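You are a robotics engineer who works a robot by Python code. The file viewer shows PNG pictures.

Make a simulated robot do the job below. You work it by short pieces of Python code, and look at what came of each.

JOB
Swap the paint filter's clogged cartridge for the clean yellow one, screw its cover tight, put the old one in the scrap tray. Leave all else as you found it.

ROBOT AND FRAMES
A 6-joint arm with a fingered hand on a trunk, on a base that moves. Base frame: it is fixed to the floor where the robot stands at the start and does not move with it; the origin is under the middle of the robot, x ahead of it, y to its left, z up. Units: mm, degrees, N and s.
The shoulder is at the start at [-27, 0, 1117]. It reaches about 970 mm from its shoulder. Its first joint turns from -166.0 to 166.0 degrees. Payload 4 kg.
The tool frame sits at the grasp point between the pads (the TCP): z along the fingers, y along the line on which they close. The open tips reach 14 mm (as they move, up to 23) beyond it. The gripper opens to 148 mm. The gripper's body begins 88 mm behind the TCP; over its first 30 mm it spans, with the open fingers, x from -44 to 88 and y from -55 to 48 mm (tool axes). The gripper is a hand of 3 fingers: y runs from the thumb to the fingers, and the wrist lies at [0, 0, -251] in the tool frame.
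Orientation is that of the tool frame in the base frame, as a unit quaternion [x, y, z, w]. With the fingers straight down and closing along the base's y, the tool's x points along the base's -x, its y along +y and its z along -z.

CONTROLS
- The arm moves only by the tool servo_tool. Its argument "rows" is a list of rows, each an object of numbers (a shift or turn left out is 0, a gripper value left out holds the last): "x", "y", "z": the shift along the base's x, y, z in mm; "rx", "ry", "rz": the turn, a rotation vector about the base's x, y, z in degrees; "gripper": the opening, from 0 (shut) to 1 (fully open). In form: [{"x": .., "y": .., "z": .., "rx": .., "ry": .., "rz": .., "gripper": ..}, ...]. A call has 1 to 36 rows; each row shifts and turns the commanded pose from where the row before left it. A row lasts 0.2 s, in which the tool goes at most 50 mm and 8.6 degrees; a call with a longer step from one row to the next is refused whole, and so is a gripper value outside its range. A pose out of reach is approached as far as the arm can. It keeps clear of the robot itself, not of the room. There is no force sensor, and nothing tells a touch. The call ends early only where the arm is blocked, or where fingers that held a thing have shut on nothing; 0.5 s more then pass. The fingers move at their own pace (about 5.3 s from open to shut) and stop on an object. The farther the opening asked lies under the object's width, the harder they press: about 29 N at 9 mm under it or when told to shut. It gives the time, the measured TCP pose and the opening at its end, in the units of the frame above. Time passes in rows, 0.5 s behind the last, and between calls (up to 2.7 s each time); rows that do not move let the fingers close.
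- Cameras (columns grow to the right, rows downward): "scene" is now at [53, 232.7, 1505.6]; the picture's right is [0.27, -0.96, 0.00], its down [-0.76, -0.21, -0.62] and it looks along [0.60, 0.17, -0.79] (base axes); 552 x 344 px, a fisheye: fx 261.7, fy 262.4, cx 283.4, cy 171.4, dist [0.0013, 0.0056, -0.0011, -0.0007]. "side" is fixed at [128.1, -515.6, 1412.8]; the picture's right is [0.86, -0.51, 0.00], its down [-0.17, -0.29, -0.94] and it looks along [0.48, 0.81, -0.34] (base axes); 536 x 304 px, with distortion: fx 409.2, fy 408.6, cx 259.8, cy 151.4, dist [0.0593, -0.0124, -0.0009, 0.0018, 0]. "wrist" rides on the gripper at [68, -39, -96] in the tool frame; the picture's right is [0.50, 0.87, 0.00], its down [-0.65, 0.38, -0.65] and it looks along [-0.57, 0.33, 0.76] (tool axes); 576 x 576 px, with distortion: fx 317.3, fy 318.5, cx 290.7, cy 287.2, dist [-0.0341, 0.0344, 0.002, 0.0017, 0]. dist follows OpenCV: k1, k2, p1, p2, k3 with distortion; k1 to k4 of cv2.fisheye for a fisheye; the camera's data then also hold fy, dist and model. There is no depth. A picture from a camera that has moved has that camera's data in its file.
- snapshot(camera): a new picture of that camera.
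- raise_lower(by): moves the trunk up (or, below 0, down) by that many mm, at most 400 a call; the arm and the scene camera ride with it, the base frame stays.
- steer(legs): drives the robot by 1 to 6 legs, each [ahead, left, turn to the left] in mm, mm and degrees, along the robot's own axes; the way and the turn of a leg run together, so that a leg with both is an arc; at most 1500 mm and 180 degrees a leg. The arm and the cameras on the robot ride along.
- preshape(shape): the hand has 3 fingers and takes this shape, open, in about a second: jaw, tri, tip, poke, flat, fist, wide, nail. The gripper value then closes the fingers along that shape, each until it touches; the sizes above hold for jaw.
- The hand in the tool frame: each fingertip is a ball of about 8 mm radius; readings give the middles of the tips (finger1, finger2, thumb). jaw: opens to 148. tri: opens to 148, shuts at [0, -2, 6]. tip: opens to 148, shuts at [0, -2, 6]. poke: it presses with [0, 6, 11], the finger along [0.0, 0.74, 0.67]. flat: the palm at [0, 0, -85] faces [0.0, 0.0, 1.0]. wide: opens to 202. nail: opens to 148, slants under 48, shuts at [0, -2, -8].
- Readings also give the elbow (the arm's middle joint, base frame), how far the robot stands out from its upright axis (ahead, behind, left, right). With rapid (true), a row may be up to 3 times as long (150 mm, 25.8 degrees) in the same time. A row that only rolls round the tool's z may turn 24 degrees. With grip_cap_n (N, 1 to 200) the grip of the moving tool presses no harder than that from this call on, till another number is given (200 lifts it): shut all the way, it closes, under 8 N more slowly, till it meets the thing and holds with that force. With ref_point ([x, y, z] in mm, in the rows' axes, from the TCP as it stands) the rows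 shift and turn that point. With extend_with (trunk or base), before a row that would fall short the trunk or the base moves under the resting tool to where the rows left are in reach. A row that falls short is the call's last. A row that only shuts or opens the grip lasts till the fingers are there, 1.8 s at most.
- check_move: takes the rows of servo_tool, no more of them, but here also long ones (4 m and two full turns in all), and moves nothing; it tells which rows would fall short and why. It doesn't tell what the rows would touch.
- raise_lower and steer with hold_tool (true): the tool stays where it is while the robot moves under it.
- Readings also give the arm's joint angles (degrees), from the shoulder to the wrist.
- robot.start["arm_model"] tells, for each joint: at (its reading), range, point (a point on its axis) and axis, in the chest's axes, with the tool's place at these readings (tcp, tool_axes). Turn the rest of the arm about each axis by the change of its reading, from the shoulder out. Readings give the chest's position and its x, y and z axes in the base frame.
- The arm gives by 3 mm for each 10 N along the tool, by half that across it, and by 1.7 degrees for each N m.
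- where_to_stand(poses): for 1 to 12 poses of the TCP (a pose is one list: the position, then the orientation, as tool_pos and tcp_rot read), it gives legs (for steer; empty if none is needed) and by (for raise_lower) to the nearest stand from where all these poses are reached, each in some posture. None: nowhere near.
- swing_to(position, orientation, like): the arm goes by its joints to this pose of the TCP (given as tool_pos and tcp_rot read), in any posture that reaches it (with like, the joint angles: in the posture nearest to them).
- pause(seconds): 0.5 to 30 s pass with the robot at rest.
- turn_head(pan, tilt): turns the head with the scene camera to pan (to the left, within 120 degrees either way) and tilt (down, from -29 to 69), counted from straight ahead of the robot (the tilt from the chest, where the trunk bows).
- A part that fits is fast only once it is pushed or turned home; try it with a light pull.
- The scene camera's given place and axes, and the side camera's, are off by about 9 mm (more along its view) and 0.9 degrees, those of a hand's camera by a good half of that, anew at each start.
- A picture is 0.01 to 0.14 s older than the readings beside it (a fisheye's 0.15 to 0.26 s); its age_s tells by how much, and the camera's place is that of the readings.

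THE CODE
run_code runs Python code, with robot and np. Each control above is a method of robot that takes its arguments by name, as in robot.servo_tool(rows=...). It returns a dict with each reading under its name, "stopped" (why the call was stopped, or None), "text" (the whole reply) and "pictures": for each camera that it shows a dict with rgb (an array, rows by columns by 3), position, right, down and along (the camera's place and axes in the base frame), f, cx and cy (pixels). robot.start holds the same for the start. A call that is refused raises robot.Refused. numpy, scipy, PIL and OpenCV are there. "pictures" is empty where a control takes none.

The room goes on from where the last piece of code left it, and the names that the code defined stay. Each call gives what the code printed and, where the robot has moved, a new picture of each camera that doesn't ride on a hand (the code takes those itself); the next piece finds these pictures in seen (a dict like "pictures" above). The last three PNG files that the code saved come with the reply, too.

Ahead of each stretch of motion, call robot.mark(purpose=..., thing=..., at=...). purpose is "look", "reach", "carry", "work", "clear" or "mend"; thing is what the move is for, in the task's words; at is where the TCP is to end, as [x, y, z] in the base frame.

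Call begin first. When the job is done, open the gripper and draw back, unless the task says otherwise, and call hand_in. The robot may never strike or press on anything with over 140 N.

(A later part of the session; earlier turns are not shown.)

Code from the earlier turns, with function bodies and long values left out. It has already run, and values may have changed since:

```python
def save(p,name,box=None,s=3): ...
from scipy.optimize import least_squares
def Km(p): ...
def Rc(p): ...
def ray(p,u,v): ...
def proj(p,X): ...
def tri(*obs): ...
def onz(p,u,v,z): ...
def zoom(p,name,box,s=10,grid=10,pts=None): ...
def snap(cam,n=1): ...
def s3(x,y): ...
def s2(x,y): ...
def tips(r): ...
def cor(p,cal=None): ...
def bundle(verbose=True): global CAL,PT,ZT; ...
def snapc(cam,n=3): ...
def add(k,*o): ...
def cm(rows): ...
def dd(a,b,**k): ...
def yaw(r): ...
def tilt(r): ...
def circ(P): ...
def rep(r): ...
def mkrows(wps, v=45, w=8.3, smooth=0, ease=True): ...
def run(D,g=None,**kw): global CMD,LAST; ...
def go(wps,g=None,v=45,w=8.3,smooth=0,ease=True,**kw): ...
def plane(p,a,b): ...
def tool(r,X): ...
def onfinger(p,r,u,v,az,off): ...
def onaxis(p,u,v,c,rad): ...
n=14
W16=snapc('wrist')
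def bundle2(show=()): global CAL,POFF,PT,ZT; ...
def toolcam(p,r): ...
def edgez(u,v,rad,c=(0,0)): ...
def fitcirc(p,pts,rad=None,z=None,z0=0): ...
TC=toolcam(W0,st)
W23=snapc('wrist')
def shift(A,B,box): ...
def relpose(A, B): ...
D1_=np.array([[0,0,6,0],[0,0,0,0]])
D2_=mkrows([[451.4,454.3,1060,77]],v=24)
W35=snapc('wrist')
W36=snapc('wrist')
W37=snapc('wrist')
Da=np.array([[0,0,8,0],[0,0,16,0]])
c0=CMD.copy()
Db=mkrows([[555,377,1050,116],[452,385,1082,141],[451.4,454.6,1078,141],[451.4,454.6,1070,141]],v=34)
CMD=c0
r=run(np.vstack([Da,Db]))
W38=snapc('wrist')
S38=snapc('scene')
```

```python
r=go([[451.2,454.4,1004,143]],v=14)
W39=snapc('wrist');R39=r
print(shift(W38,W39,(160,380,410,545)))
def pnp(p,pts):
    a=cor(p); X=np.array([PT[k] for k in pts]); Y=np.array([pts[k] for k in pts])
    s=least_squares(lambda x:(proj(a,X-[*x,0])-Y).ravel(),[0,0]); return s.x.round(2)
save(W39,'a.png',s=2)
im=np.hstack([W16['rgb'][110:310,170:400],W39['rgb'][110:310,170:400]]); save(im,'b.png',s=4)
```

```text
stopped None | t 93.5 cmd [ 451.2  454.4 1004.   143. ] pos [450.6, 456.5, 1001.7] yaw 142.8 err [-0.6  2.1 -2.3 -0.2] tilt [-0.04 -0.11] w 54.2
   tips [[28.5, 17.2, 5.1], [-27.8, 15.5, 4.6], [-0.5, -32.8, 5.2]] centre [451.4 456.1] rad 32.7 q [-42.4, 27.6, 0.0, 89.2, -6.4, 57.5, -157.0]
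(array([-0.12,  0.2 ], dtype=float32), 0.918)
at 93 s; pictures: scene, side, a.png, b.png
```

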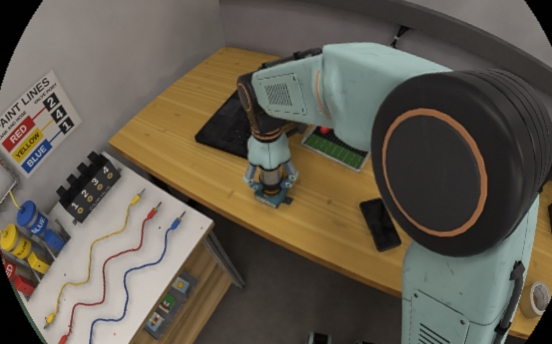

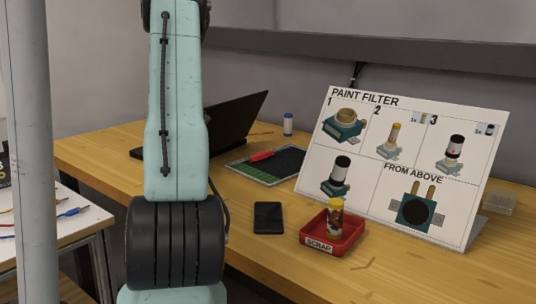

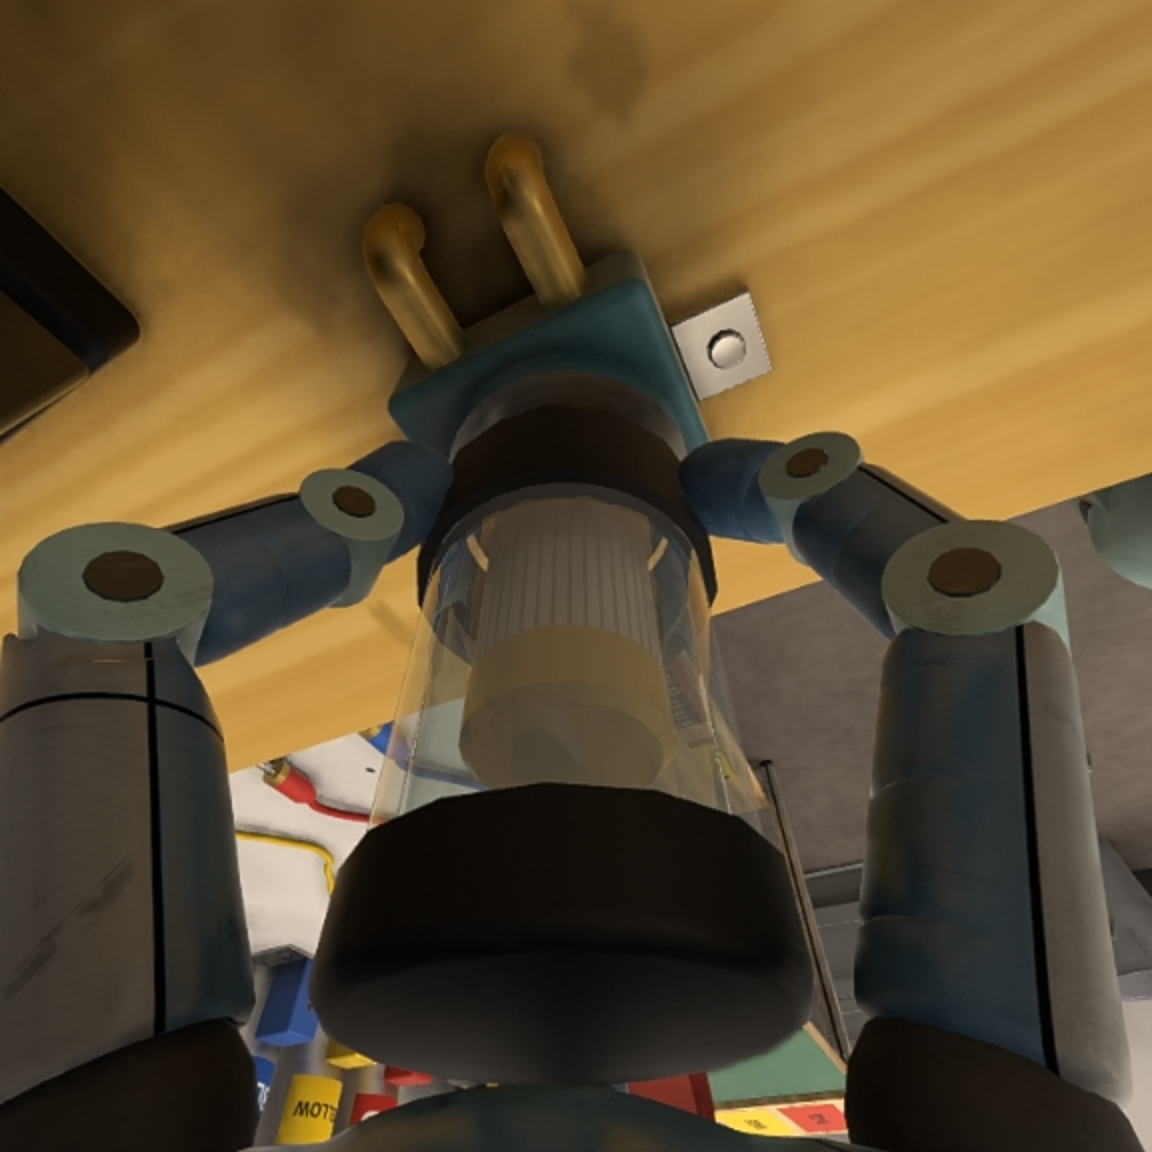

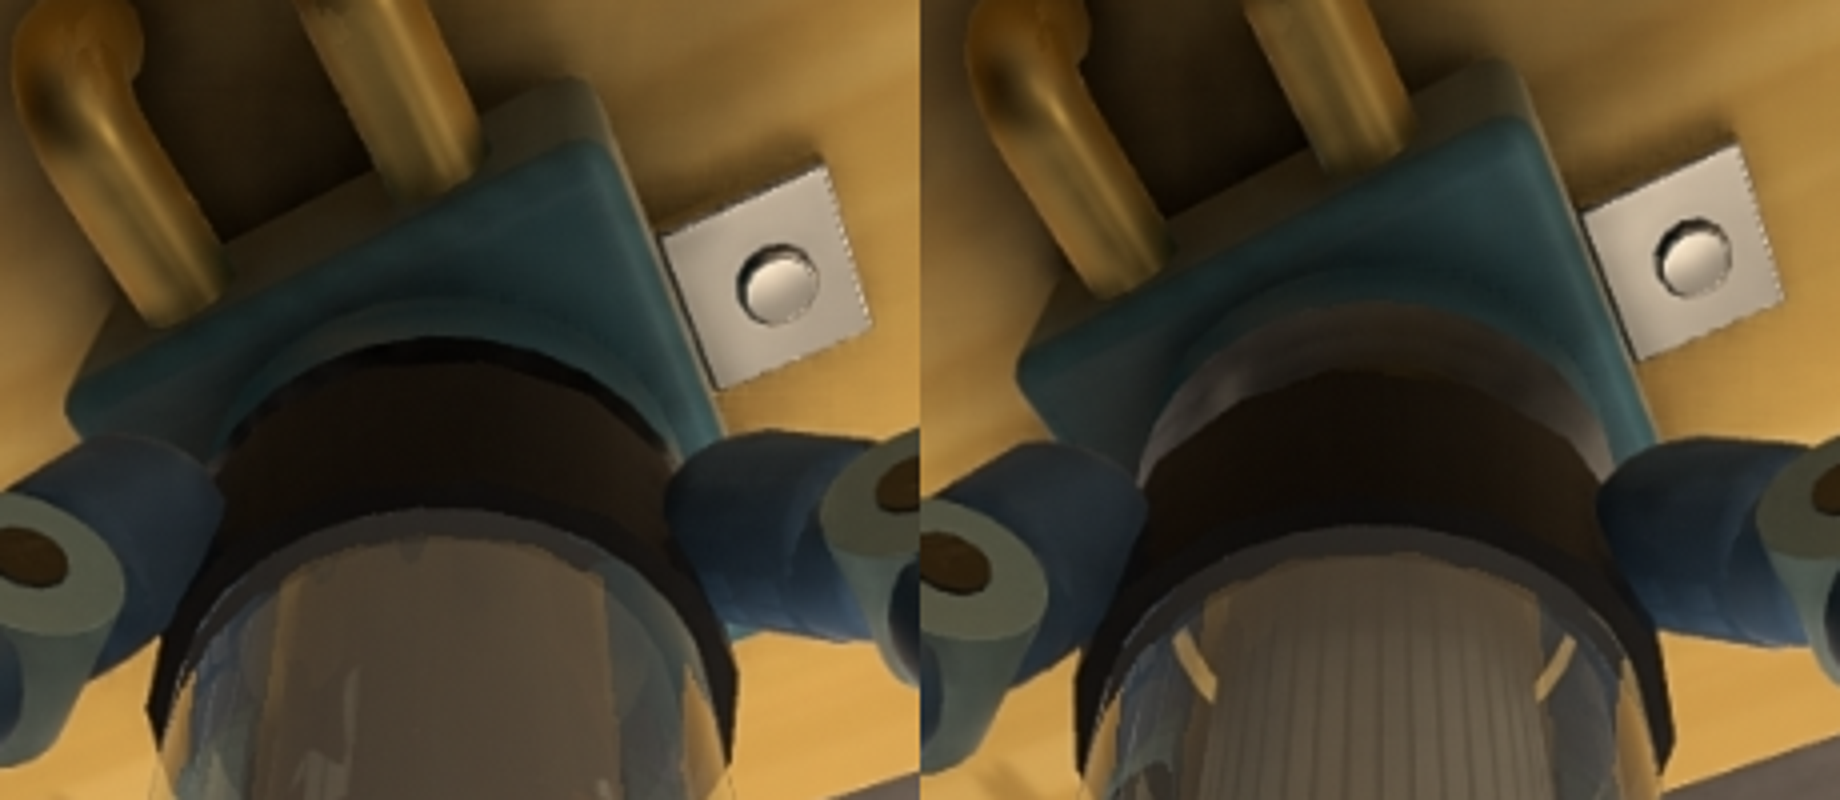

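```python
r=run(np.array([[-.1,-.15,-3,0],[-.1,-.15,-4,0],[0,0,-3,0],[0,0,-2.5,0],[0,0,-1.5,0]]))
W40=snapc('wrist');R40=r
print(shift(W39,W40,(160,380,410,545)))
save(W40,'a.png',s=2)
im=np.hstack([W16['rgb'][110:410,170:400],W40['rgb'][110:410,170:400]]); save(im,'b.png',s=4)
```

```text
stopped None | t 94.8 cmd [451.  454.1 990.  143. ] pos [449.9, 456.6, 995.5] yaw 142.7 err [-1.1  2.5  5.5 -0.3] tilt [-0.51  0.29] w 54.7
   tips [[29.4, 15.9, 4.6], [-26.8, 16.1, 2.9], [0.3, -33.2, 4.8]] centre [451.2 456.3] rad 32.6 q [-42.1, 28.1, 0.0, 89.6, -5.8, 56.4, -157.5]
(array([-7.52, -4.31], dtype=float32), 0.771)
at 95 s; pictures: scene, side, a.png, b.png
```

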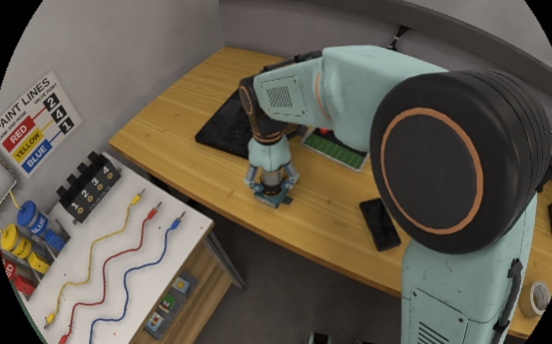

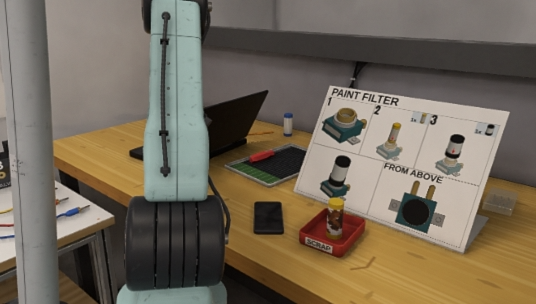

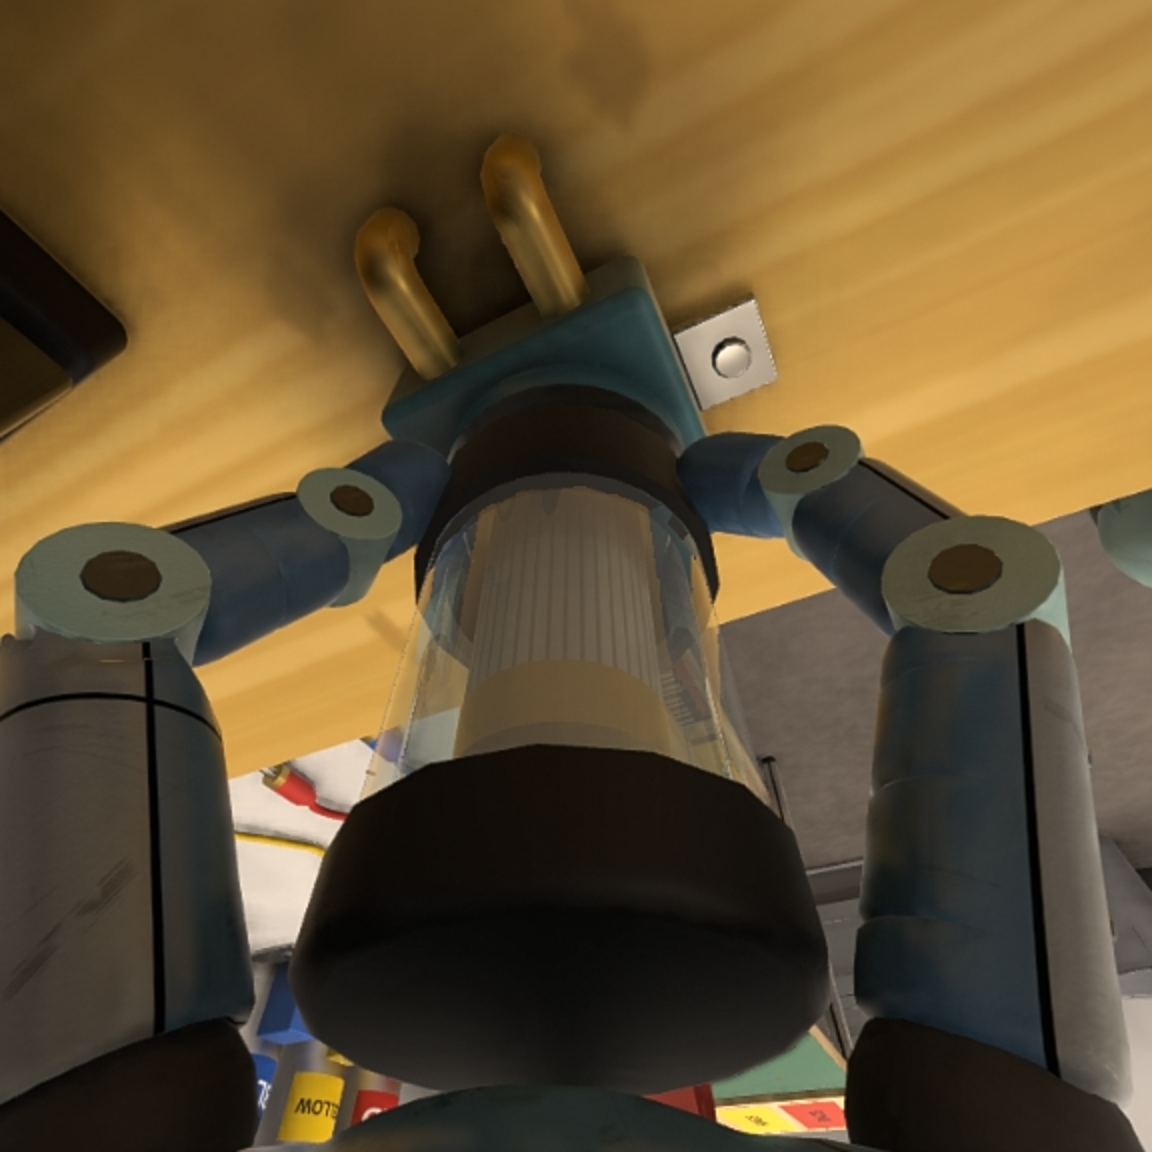

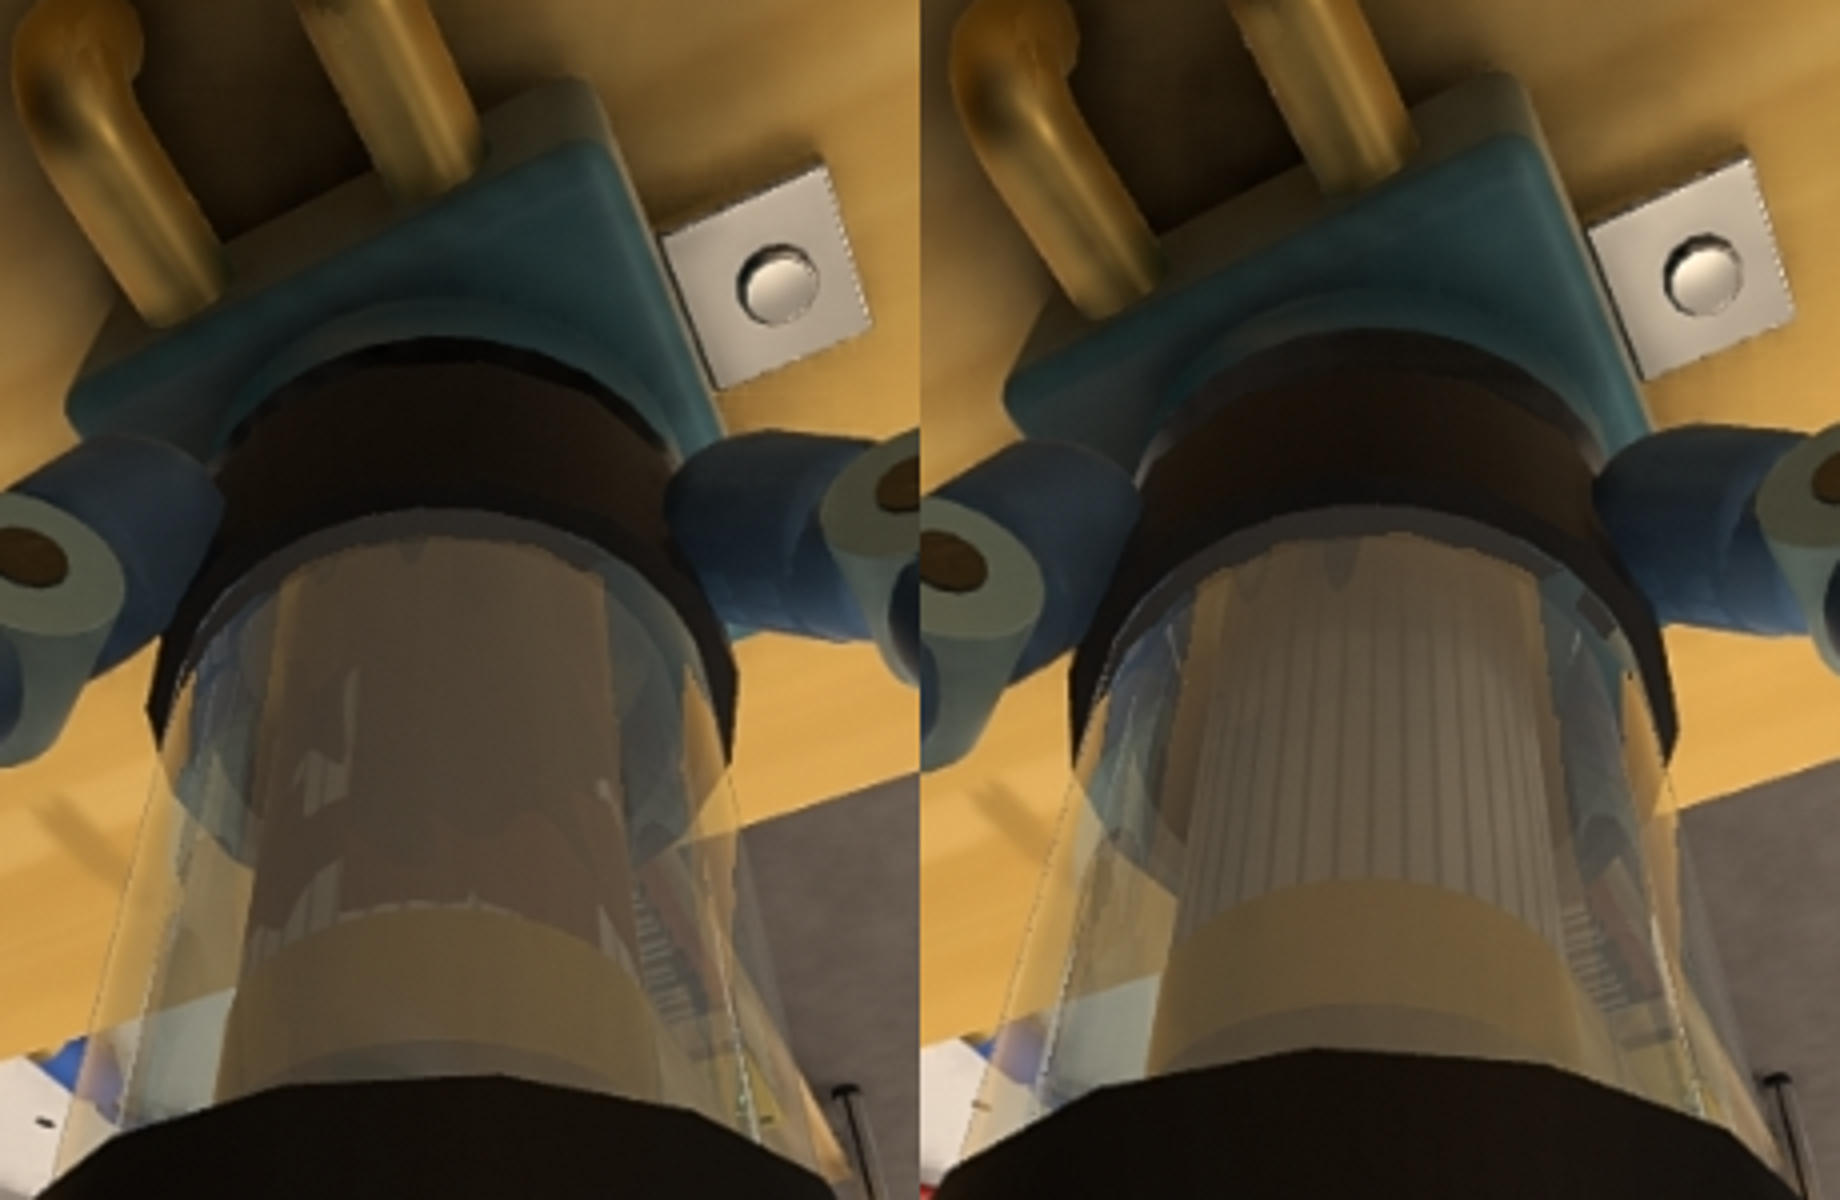

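```python
robot.mark(purpose='mend',thing="paint filter's cover (centre on the neck)",at=[449,455,992])
r=run(np.array([[0,0,3,0],[-.6,-.1,2.5,0],[-1,-.1,0,0],[-.5,-.1,-1,0],[0,0,-1.5,0]]))
W41=snapc('wrist');R41=r
save(W41,'a.png',s=2)
```

```text
stopped None | t 96.3 cmd [448.9 453.8 993.  143. ] pos [449.9, 456.3, 991.3] yaw 142.7 err [ 1.   2.5 -1.7 -0.3] tilt [-0.04 -0.11] w 54.4
   tips [[29.5, 17.3, 5.4], [-28.0, 16.1, 4.2], [0.3, -33.2, 4.8]] centre [450.8 455.6] rad 33.2 q [-42.5, 28.3, 0.0, 90.1, -6.6, 56.0, -156.7]
at 96 s; pictures: scene, side, a.png
```

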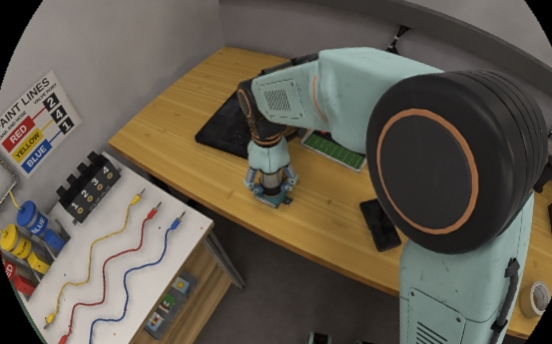

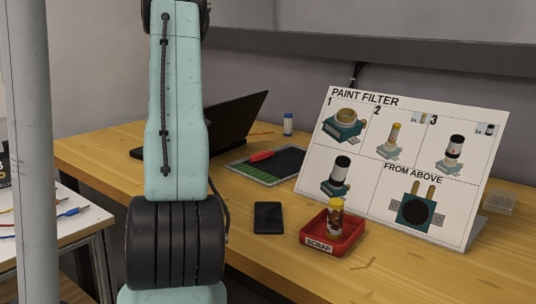

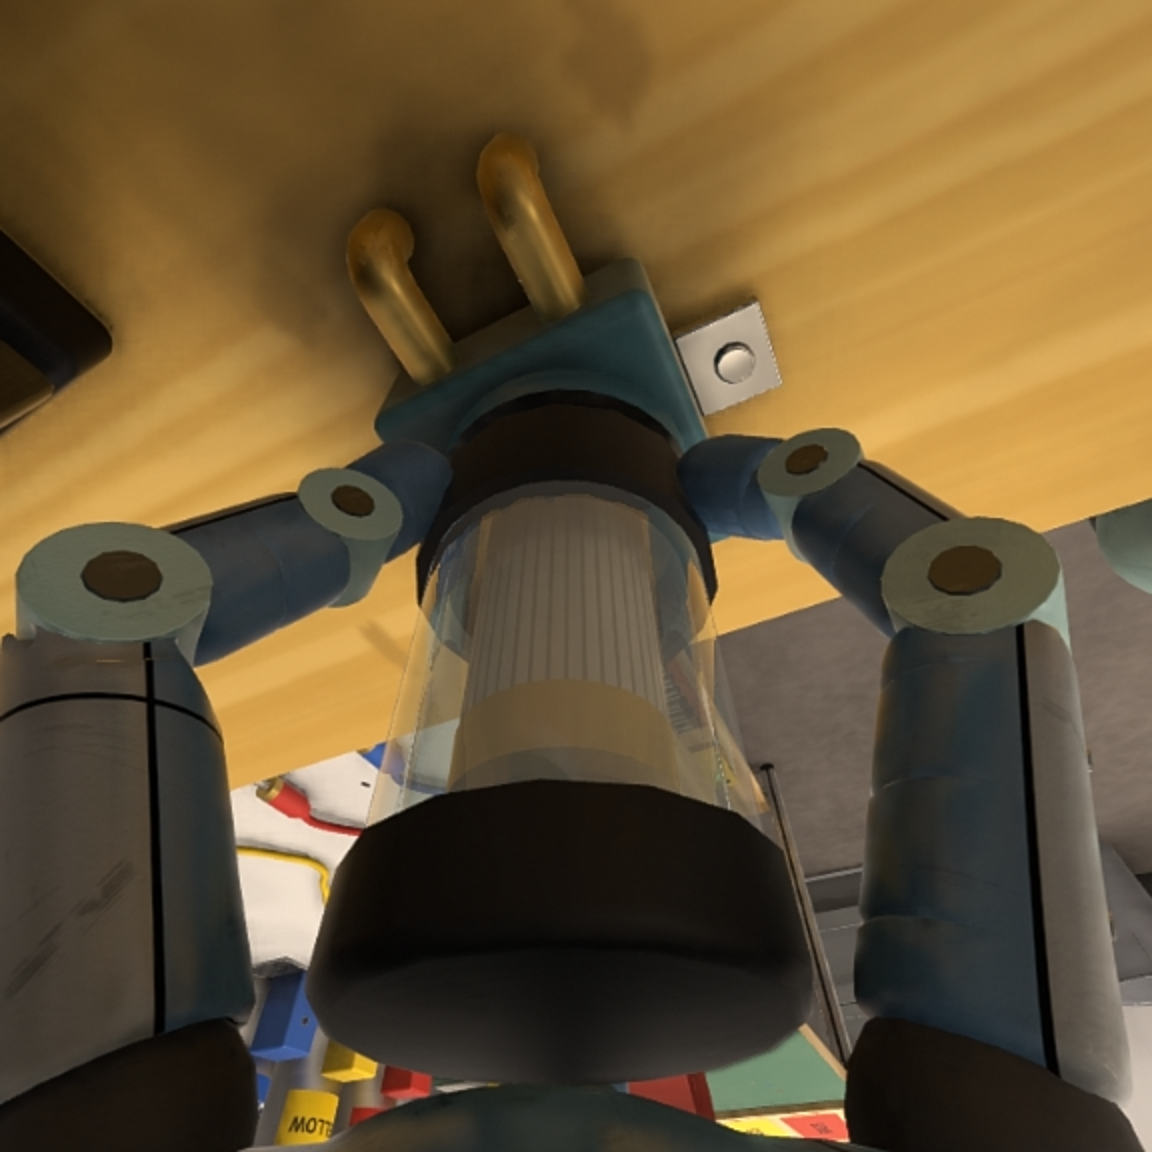

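```python
robot.mark(purpose='work',thing="paint filter's cover (screw on)",at=[450,455,989])
D=np.zeros((8,4)); D[:3,0]=.5; D[:3,2]=-1.25; D[2:,3]=[-4,-8,-12,-12,-12,-6]
r=run(D)
W42=snapc('wrist');R42=r
save(W42,'a.png',s=2)
```

```text
stopped None | t 98.5 cmd [450.4 453.8 989.2  89. ] pos [450.0, 456.2, 990.0] yaw 89.0 err [-0.4  2.4  0.8  0. ] tilt [ 0.32 -0.  ] w 54.8
   tips [[27.2, 16.0, 4.3], [-28.0, 16.1, 4.2], [0.3, -33.2, 4.8]] centre [450.9 456.6] rad 32.4 q [-42.5, 28.3, 0.0, 90.2, -6.9, 55.7, -102.8]
at 98 s; pictures: scene, side, a.png
```

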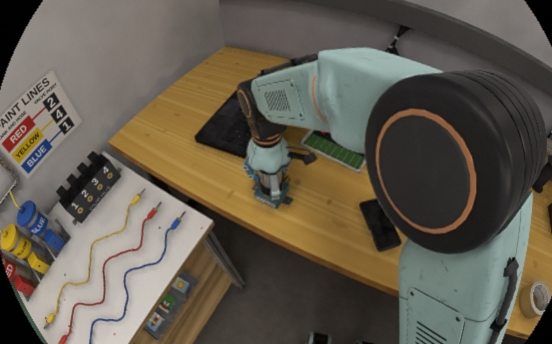

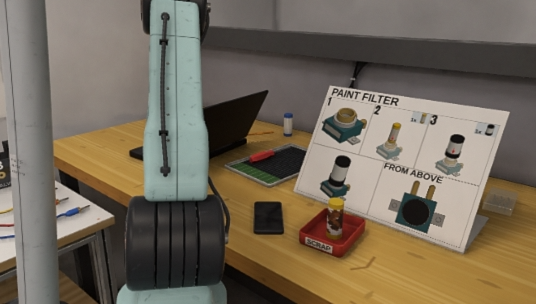

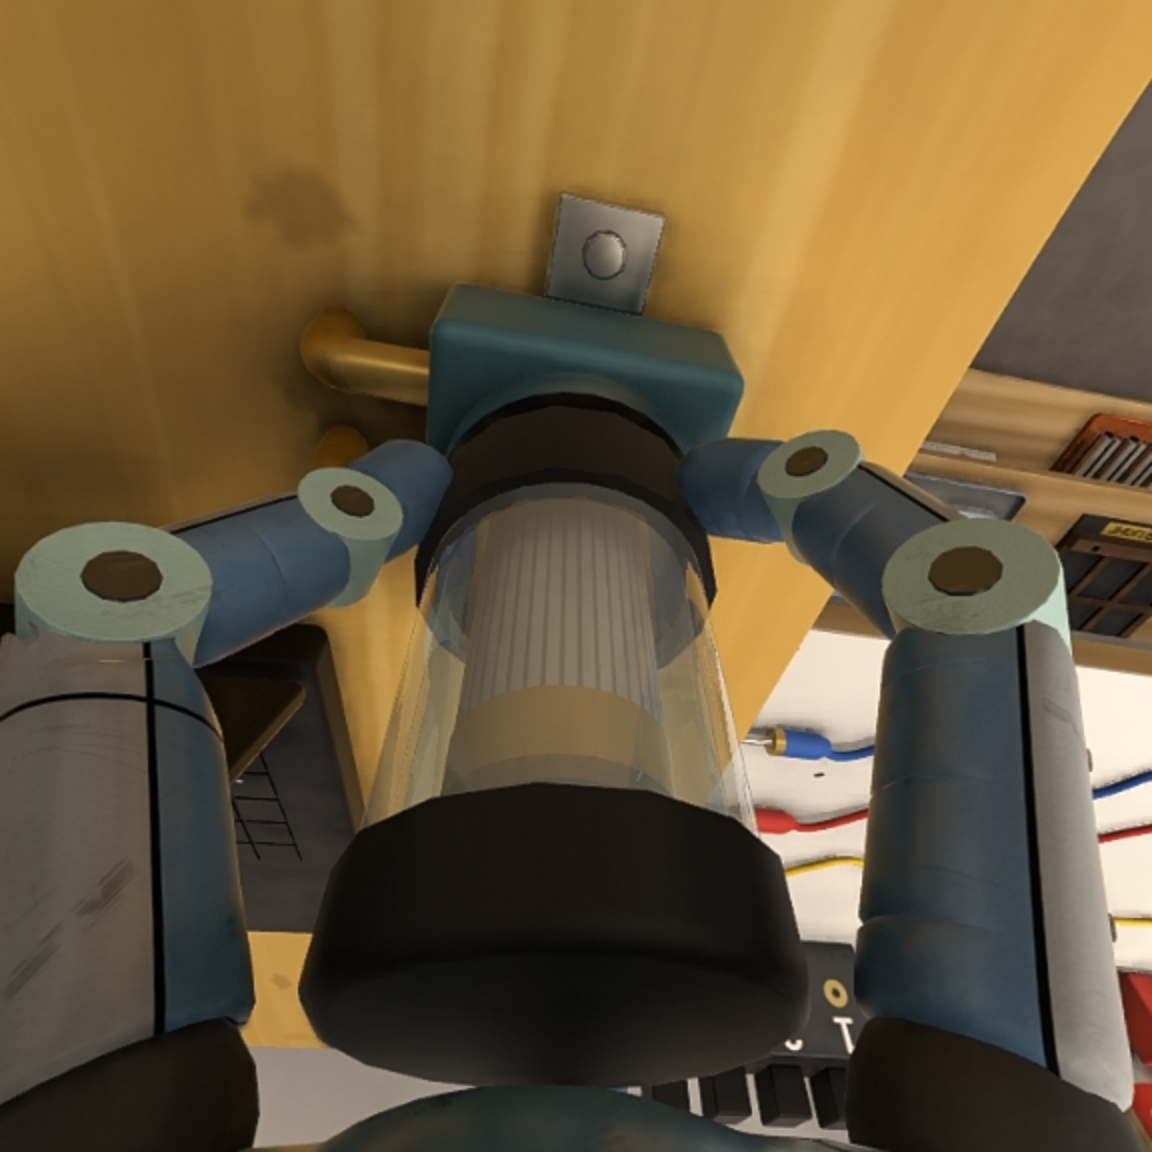

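```python
D=np.zeros((15,4)); D[:,3]=-np.array([8]+[16.8]*13+[7.6]); D[:,2]=-.085; D[:,1]=-.03; D[:,0]=.02
r=run(D)
W43=snapc('wrist');R43=r
save(W43,'a.png',s=2)
def gap(p):
    a=p['rgb'].astype(float)[:,272:290].mean(1)
    lum=a.sum(1); g=-np.diff(lum); i=365+np.argmax(g[365:400]); w_=np.clip(g[i-2:i+3],0,None); vc=(np.arange(i-2,i+3)+.5)@w_/w_.sum()
    y=(a[:,0]+a[:,1])/2-a[:,2]; g=np.diff(y); i=318+np.argmax(g[318:366]); w_=np.clip(g[i-2:i+3],0,None); vy=(np.arange(i-2,i+3)+.5)@w_/w_.sum()
    return round(vc*2+.5,1),round(vy*2+.5,1),round(edgez(560,vy*2+.5,16.7)-edgez(560,vc*2+.5,27.6),1)
for nm in ['W5','W6','W7','W8','W10','W13','W14','W16','W17','W41','W42','W43']: print(nm,gap(globals()[nm]))
```

```text
stopped None | t 101.8 cmd [ 450.7  453.4  988.  -145. ] pos [450.1, 456.0, 988.8] yaw -145.0 err [-0.6  2.7  0.8  0. ] tilt [-0.1   0.33] w 54.8
   tips [[27.2, 16.0, 4.3], [-28.0, 16.1, 4.2], [0.3, -33.2, 4.8]] centre [449.3 456.5] rad 32.4 q [-42.3, 28.3, 0.0, 90.4, -6.4, 55.3, 130.9]
W5 (np.float64(759.6), np.float64(704.1), np.float64(15.3))
W6 (np.float64(768.0), np.float64(710.7), np.float64(15.1))
W7 (np.float64(763.5), np.float64(704.1), np.float64(15.7))
W8 (np.float64(767.4), np.float64(699.7), np.float64(16.9))
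W10 (np.float64(762.6), np.float64(696.0), np.float64(16.9))
W13 (np.float64(756.6), np.float64(681.9), np.float64(18.6))
W14 (np.float64(758.2), np.float64(683.7), np.float64(18.5))
W16 (np.float64(758.1), np.float64(673.6), np.float64(20.2))
W17 (np.float64(761.1), np.float64(675.6), np.float64(20.3))
W41 (np.float64(779.6), np.float64(679.0), np.float64(21.7))
W42 (np.float64(783.6), np.float64(684.8), np.float64(21.2))
W43 (np.float64(783.4), np.float64(691.9), np.float64(19.9))
at 102 s; pictures: scene, side, a.png
```

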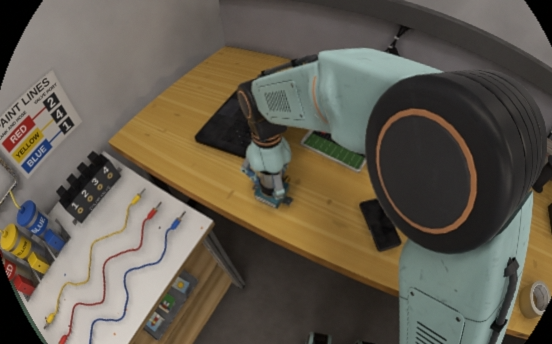

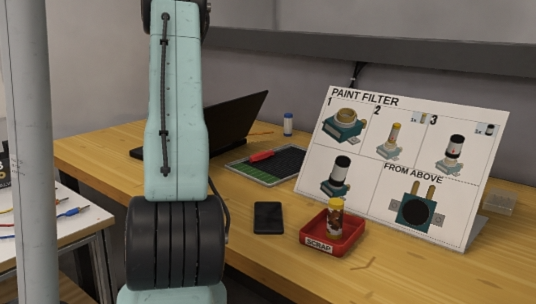

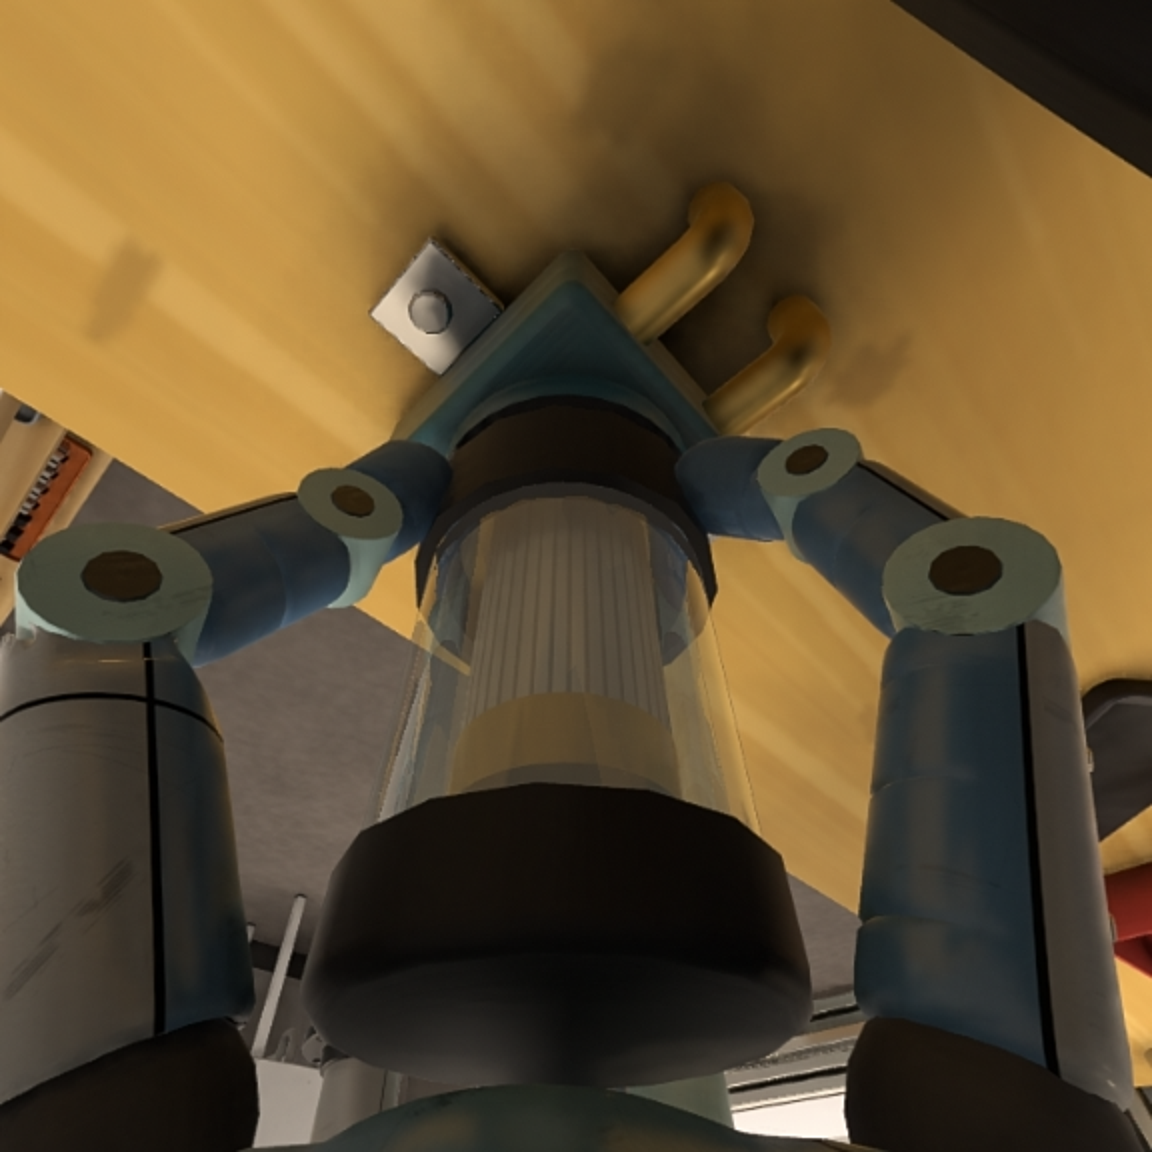

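```python
def regrip_cw(z):
    D=np.zeros((2+n+2,4)); D[0,2]=2.2; D[2:2+n,3]=np.array([12]+[22]*12+[12])*(143-CMD[3])/288
    D[2:2+n,:3]=(np.array([451.0,453.4,z])-CMD[:3]-[0,0,2.2])/n
    return run(D,g=[None,65]+[None]*n+[None,40])
for k,z in enumerate((992.6,991.0)):
    robot.mark(purpose='work',thing="paint filter's cover (grip anew and screw on)",at=[450,455,z-4])
    r=regrip_cw(z); Wa=snapc('wrist'); print(gap(Wa))
    if r['stopped']: break
    D=np.zeros((17,4)); D[:,3]=-np.array([9]+[18]*15+[9]); D[:,2]=-.1; D[:2,2]-=.6
    r=run(D); Wb=snapc('wrist'); print(gap(Wb))
    if r['stopped'] or gap(Wa)[2]-gap(Wb)[2]<.6: break
W44=Wa;W45=Wb
save(Wa,'a.png',s=2);save(Wb,'b.png',s=2)
```

```text
stopped None | t 107.2 cmd [451.  453.4 992.6 143. ] pos [450.1, 455.7, 989.8] yaw 143.0 err [-0.9  2.3 -2.8  0. ] tilt [-0.04  0.25] w 51.9
   tips [[29.0, 16.1, 4.9], [-27.7, 17.7, 4.9], [0.3, -33.2, 4.8]] centre [450.3 455.7] rad 33.1 q [-42.3, 28.1, 0.0, 90.4, -6.4, 55.5, -157.3]
(np.float64(772.5), np.float64(682.9), np.float64(20.2))
stopped None | t 111.0 cmd [ 451.   453.4  989.7 -145. ] pos [449.3, 456.5, 988.3] yaw -145.2 err [-1.7  3.1 -1.4 -0.2] tilt [-0.25  0.04] w 52.3
   tips [[29.0, 16.1, 4.9], [-29.2, 16.6, 5.0], [0.3, -33.2, 4.8]] centre [449.1 456.3] rad 33.3 q [-42.2, 28.4, 0.0, 90.3, -6.1, 55.5, 130.7]
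(np.float64(774.1), np.float64(694.9), np.float64(18.4))
stopped None | t 116.3 cmd [451.  453.4 991.  143. ] pos [450.3, 455.6, 989.5] yaw 142.8 err [-0.7  2.2 -1.5 -0.2] tilt [-0.22  0.07] w 54.2
   tips [[27.9, 15.2, 4.9], [-29.6, 17.5, 4.4], [0.3, -33.2, 4.8]] centre [449.1 456.6] rad 33.1 q [-42.2, 28.2, 0.0, 90.4, -6.4, 55.5, -157.1]
(np.float64(770.9), np.float64(692.0), np.float64(18.6))
stopped None | t 120.1 cmd [ 451.   453.4  988.1 -145. ] pos [450.0, 455.7, 989.0] yaw -145.1 err [-1.   2.3  0.9 -0.1] tilt [ 0.14 -0.07] w 54.5
   tips [[27.9, 15.2, 4.9], [-29.6, 17.5, 4.4], [0.3, -33.2, 4.8]] centre [448.7 454.9] rad 33.1 q [-42.4, 28.5, 0.0, 90.3, -6.7, 55.4, 131.1]
(np.float64(770.0), np.float64(701.8), np.float64(16.9))
at 120 s; pictures: scene, side, a.png, b.png
```

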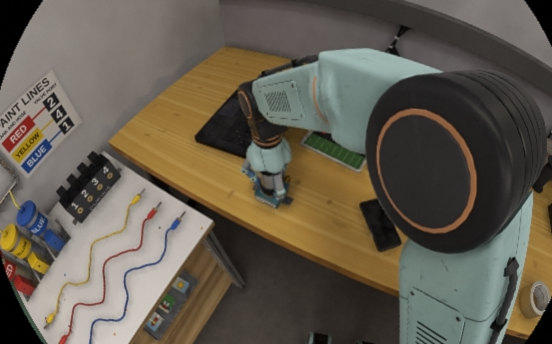

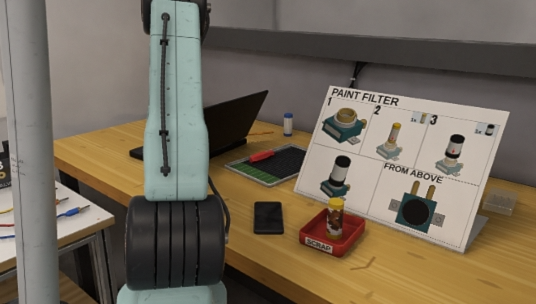

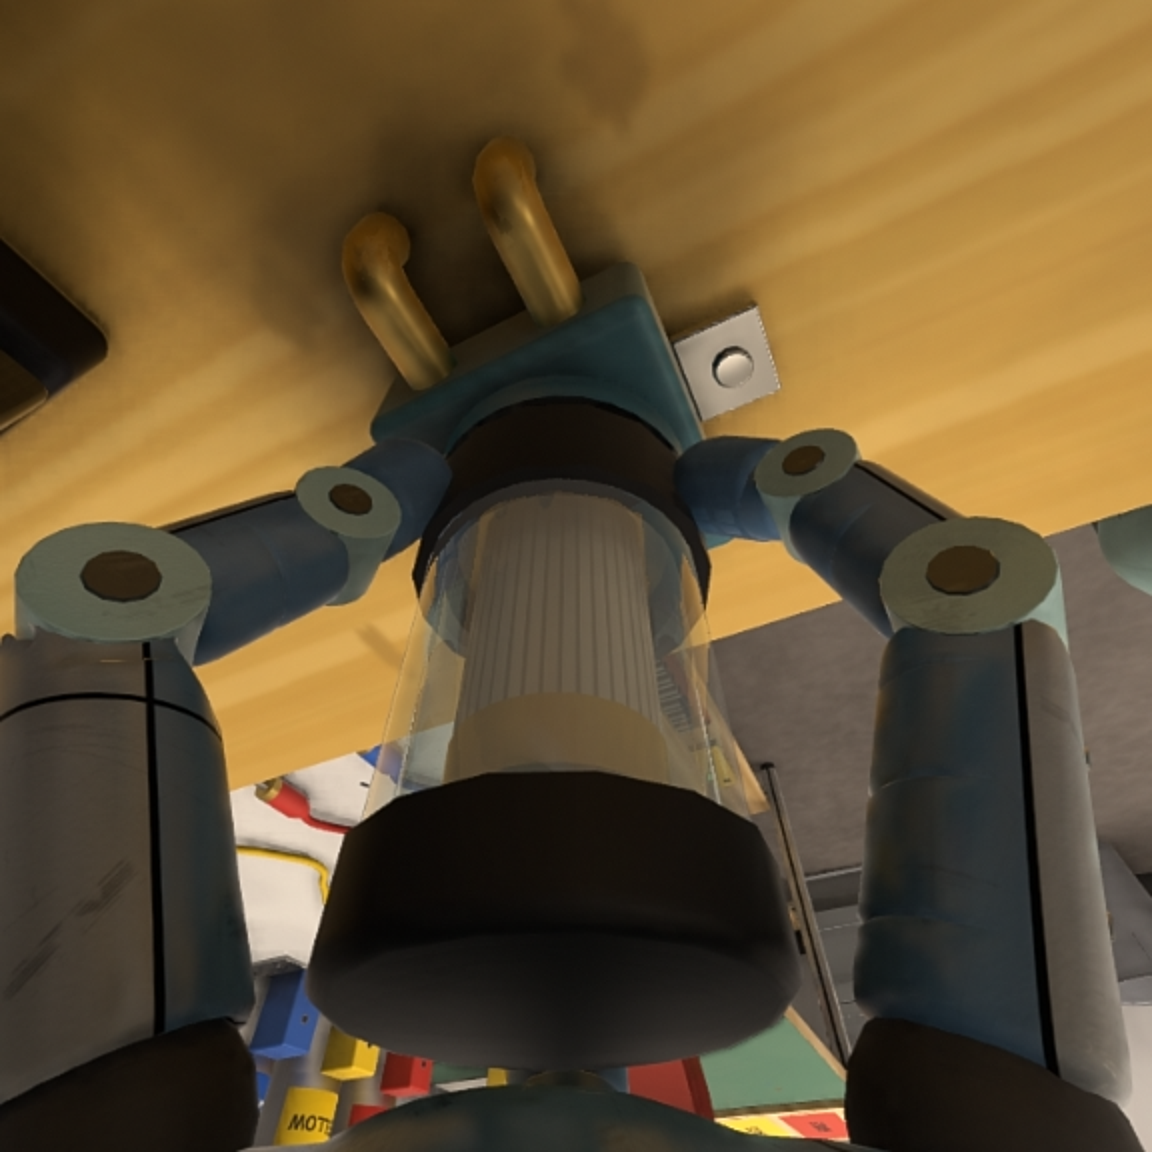

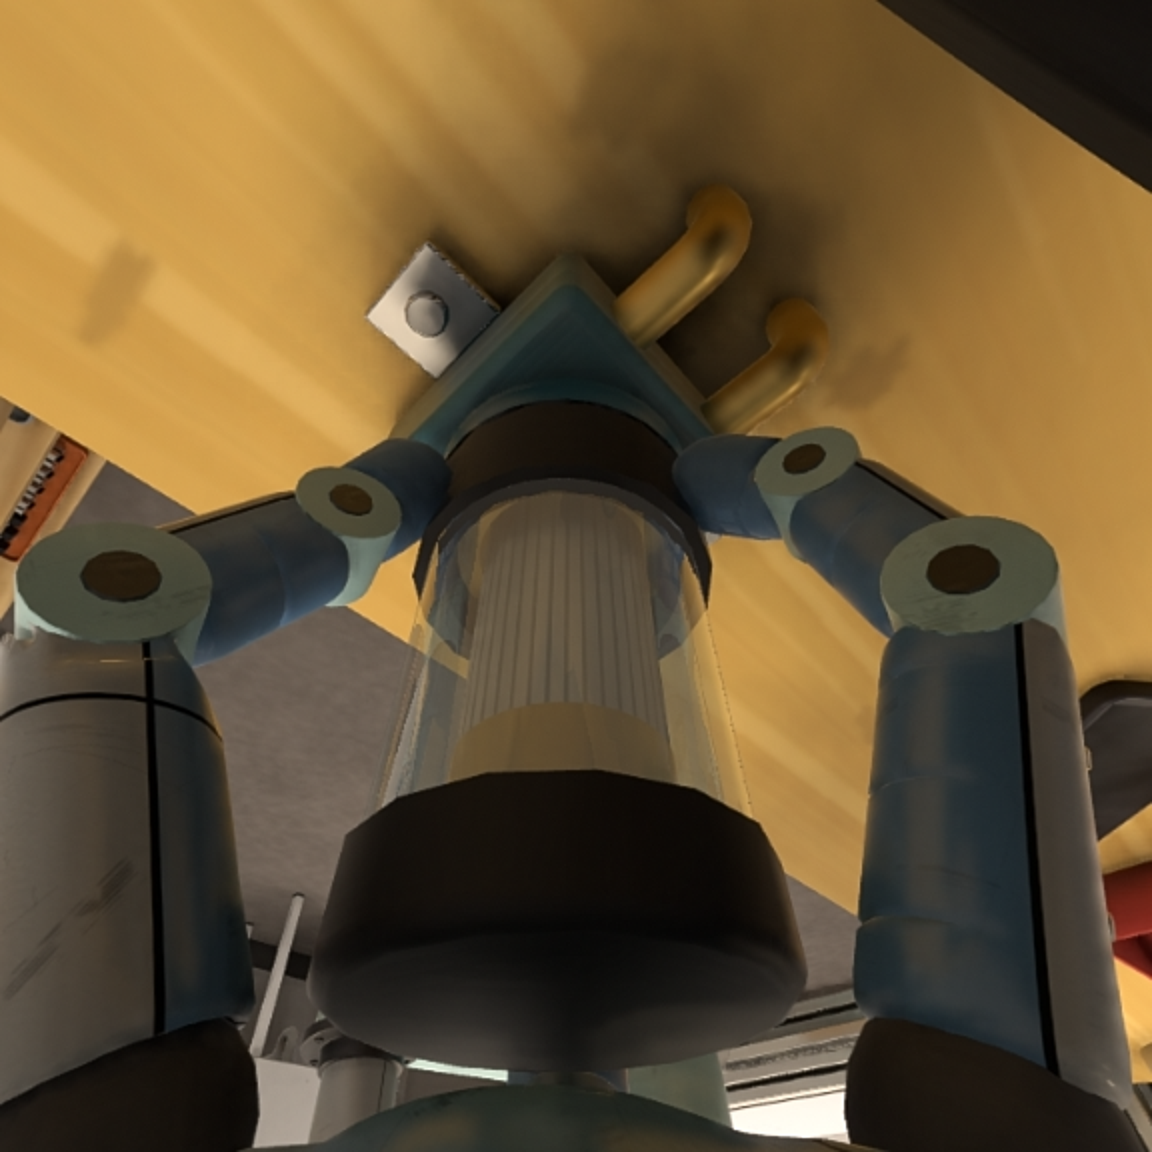

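```python
robot.mark(purpose='work',thing="paint filter's cover (grip anew and screw tight)",at=[450,455,986])
r=regrip_cw(989.4); W46=snapc('wrist'); print(gap(W46))
def facet(p):
    # phase of the 16 flats along the top cap's lower edge, degrees in the hand
    lum=p['rgb'].astype(float).sum(2); P=[]
    z=edgez(560,gap(p)[0],27.6)
    for az in np.arange(-30-38,-30+38,.7):
        u,v=proj(TC,[27.6*np.cos(np.radians(az)),27.6*np.sin(np.radians(az)),z])[0]; u=int(round(u)); v=int(round(v))
        g=-np.diff(lum[:,u]); i=v-6+np.argmax(g[v-6:v+7]); w_=np.clip(g[i-2:i+3],0,None); vv=(np.arange(i-2,i+3)+.5)@w_/w_.sum()
        d=ray(TC,u,vv); P.append((TC['position']+d*(z-TC['position'][2])/d[2])[:2])
    P=np.array(P); c=least_squares(lambda c:np.linalg.norm(P-c,axis=1)-27.6,[0,0]).x
    a=np.arctan2(*(P-c).T[::-1]); rr=np.linalg.norm(P-c,axis=1)
    s=np.linalg.lstsq(np.c_[np.cos(16*a),np.sin(16*a),a*0+1,a,a*a],rr,rcond=None)[0]
    return round(np.degrees(np.arctan2(s[1],s[0]))/16,1),round(np.hypot(*s[:2]),2)
if not r['stopped']:
    D=np.zeros((12,4)); D[:,3]=-np.array([9]+[18]*10+[9]); D[:,2]=-.1; D[:2,2]-=.5
    r=run(D); W47=snapc('wrist'); print(gap(W47))
for nm in ['W5','W6','W7','W8','W9','W10','W13','W14','W16','W17','W18','W41','W42','W43','W44','W45','W46','W47']: print(nm,facet(globals()[nm]),end='; ')
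save(W47,'a.png',s=2)
```

```text
stopped None | t 125.3 cmd [451.  453.4 989.4 143. ] pos [449.2, 453.8, 986.6] yaw 143.0 err [-1.8  0.4 -2.8  0. ] tilt [-0.22  0.07] w 52.8
   tips [[27.9, 15.2, 4.9], [-27.9, 17.3, 5.2], [0.3, -33.2, 4.8]] centre [449.  454.7] rad 32.6 q [-42.3, 28.3, 0.0, 90.6, -6.5, 55.3, -157.2]
(np.float64(764.5), np.float64(698.1), np.float64(16.8))
stopped None | t 128.1 cmd [451.  453.4 987.2 -55. ] pos [449.2, 456.6, 987.0] yaw -54.9 err [-1.8  3.2 -0.2  0.1] tilt [0.05 0.1 ] w 52.3
   tips [[29.2, 15.7, 4.8], [-27.1, 17.8, 5.8], [0.3, -33.2, 4.8]] centre [448.7 456.8] rad 32.9 q [-42.3, 28.4, 0.0, 90.7, -6.6, 54.9, 40.9]
(np.float64(763.8), np.float64(708.1), np.float64(15.1))
W5 (np.float64(-8.6), np.float64(0.21)); W6 (np.float64(-8.6), np.float64(0.21)); W7 (np.float64(-9.2), np.float64(0.21)); W8 (np.float64(-8.0), np.float64(0.22)); W9 (np.float64(-8.4), np.float64(0.21)); W10 (np.float64(-5.3), np.float64(0.22)); W13 (np.float64(-5.3), np.float64(0.21)); W14 (np.float64(-0.3), np.float64(0.23)); W16 (np.float64(-0.3), np.float64(0.23)); W17 (np.float64(4.0), np.float64(0.22)); W18 (np.float64(3.9), np.float64(0.22)); W41 (np.float64(10.9), np.float64(0.21)); W42 (np.float64(-10.6), np.float64(0.22)); W43 (np.float64(-10.9), np.float64(0.22)); W44 (np.float64(2.3), np.float64(0.22)); W45 (np.float64(1.6), np.float64(0.22)); W46 (np.float64(-2.6), np.float64(0.21)); W47 (np.float64(-4.5), np.float64(0.23));
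at 128 s; pictures: scene, side, a.png
```

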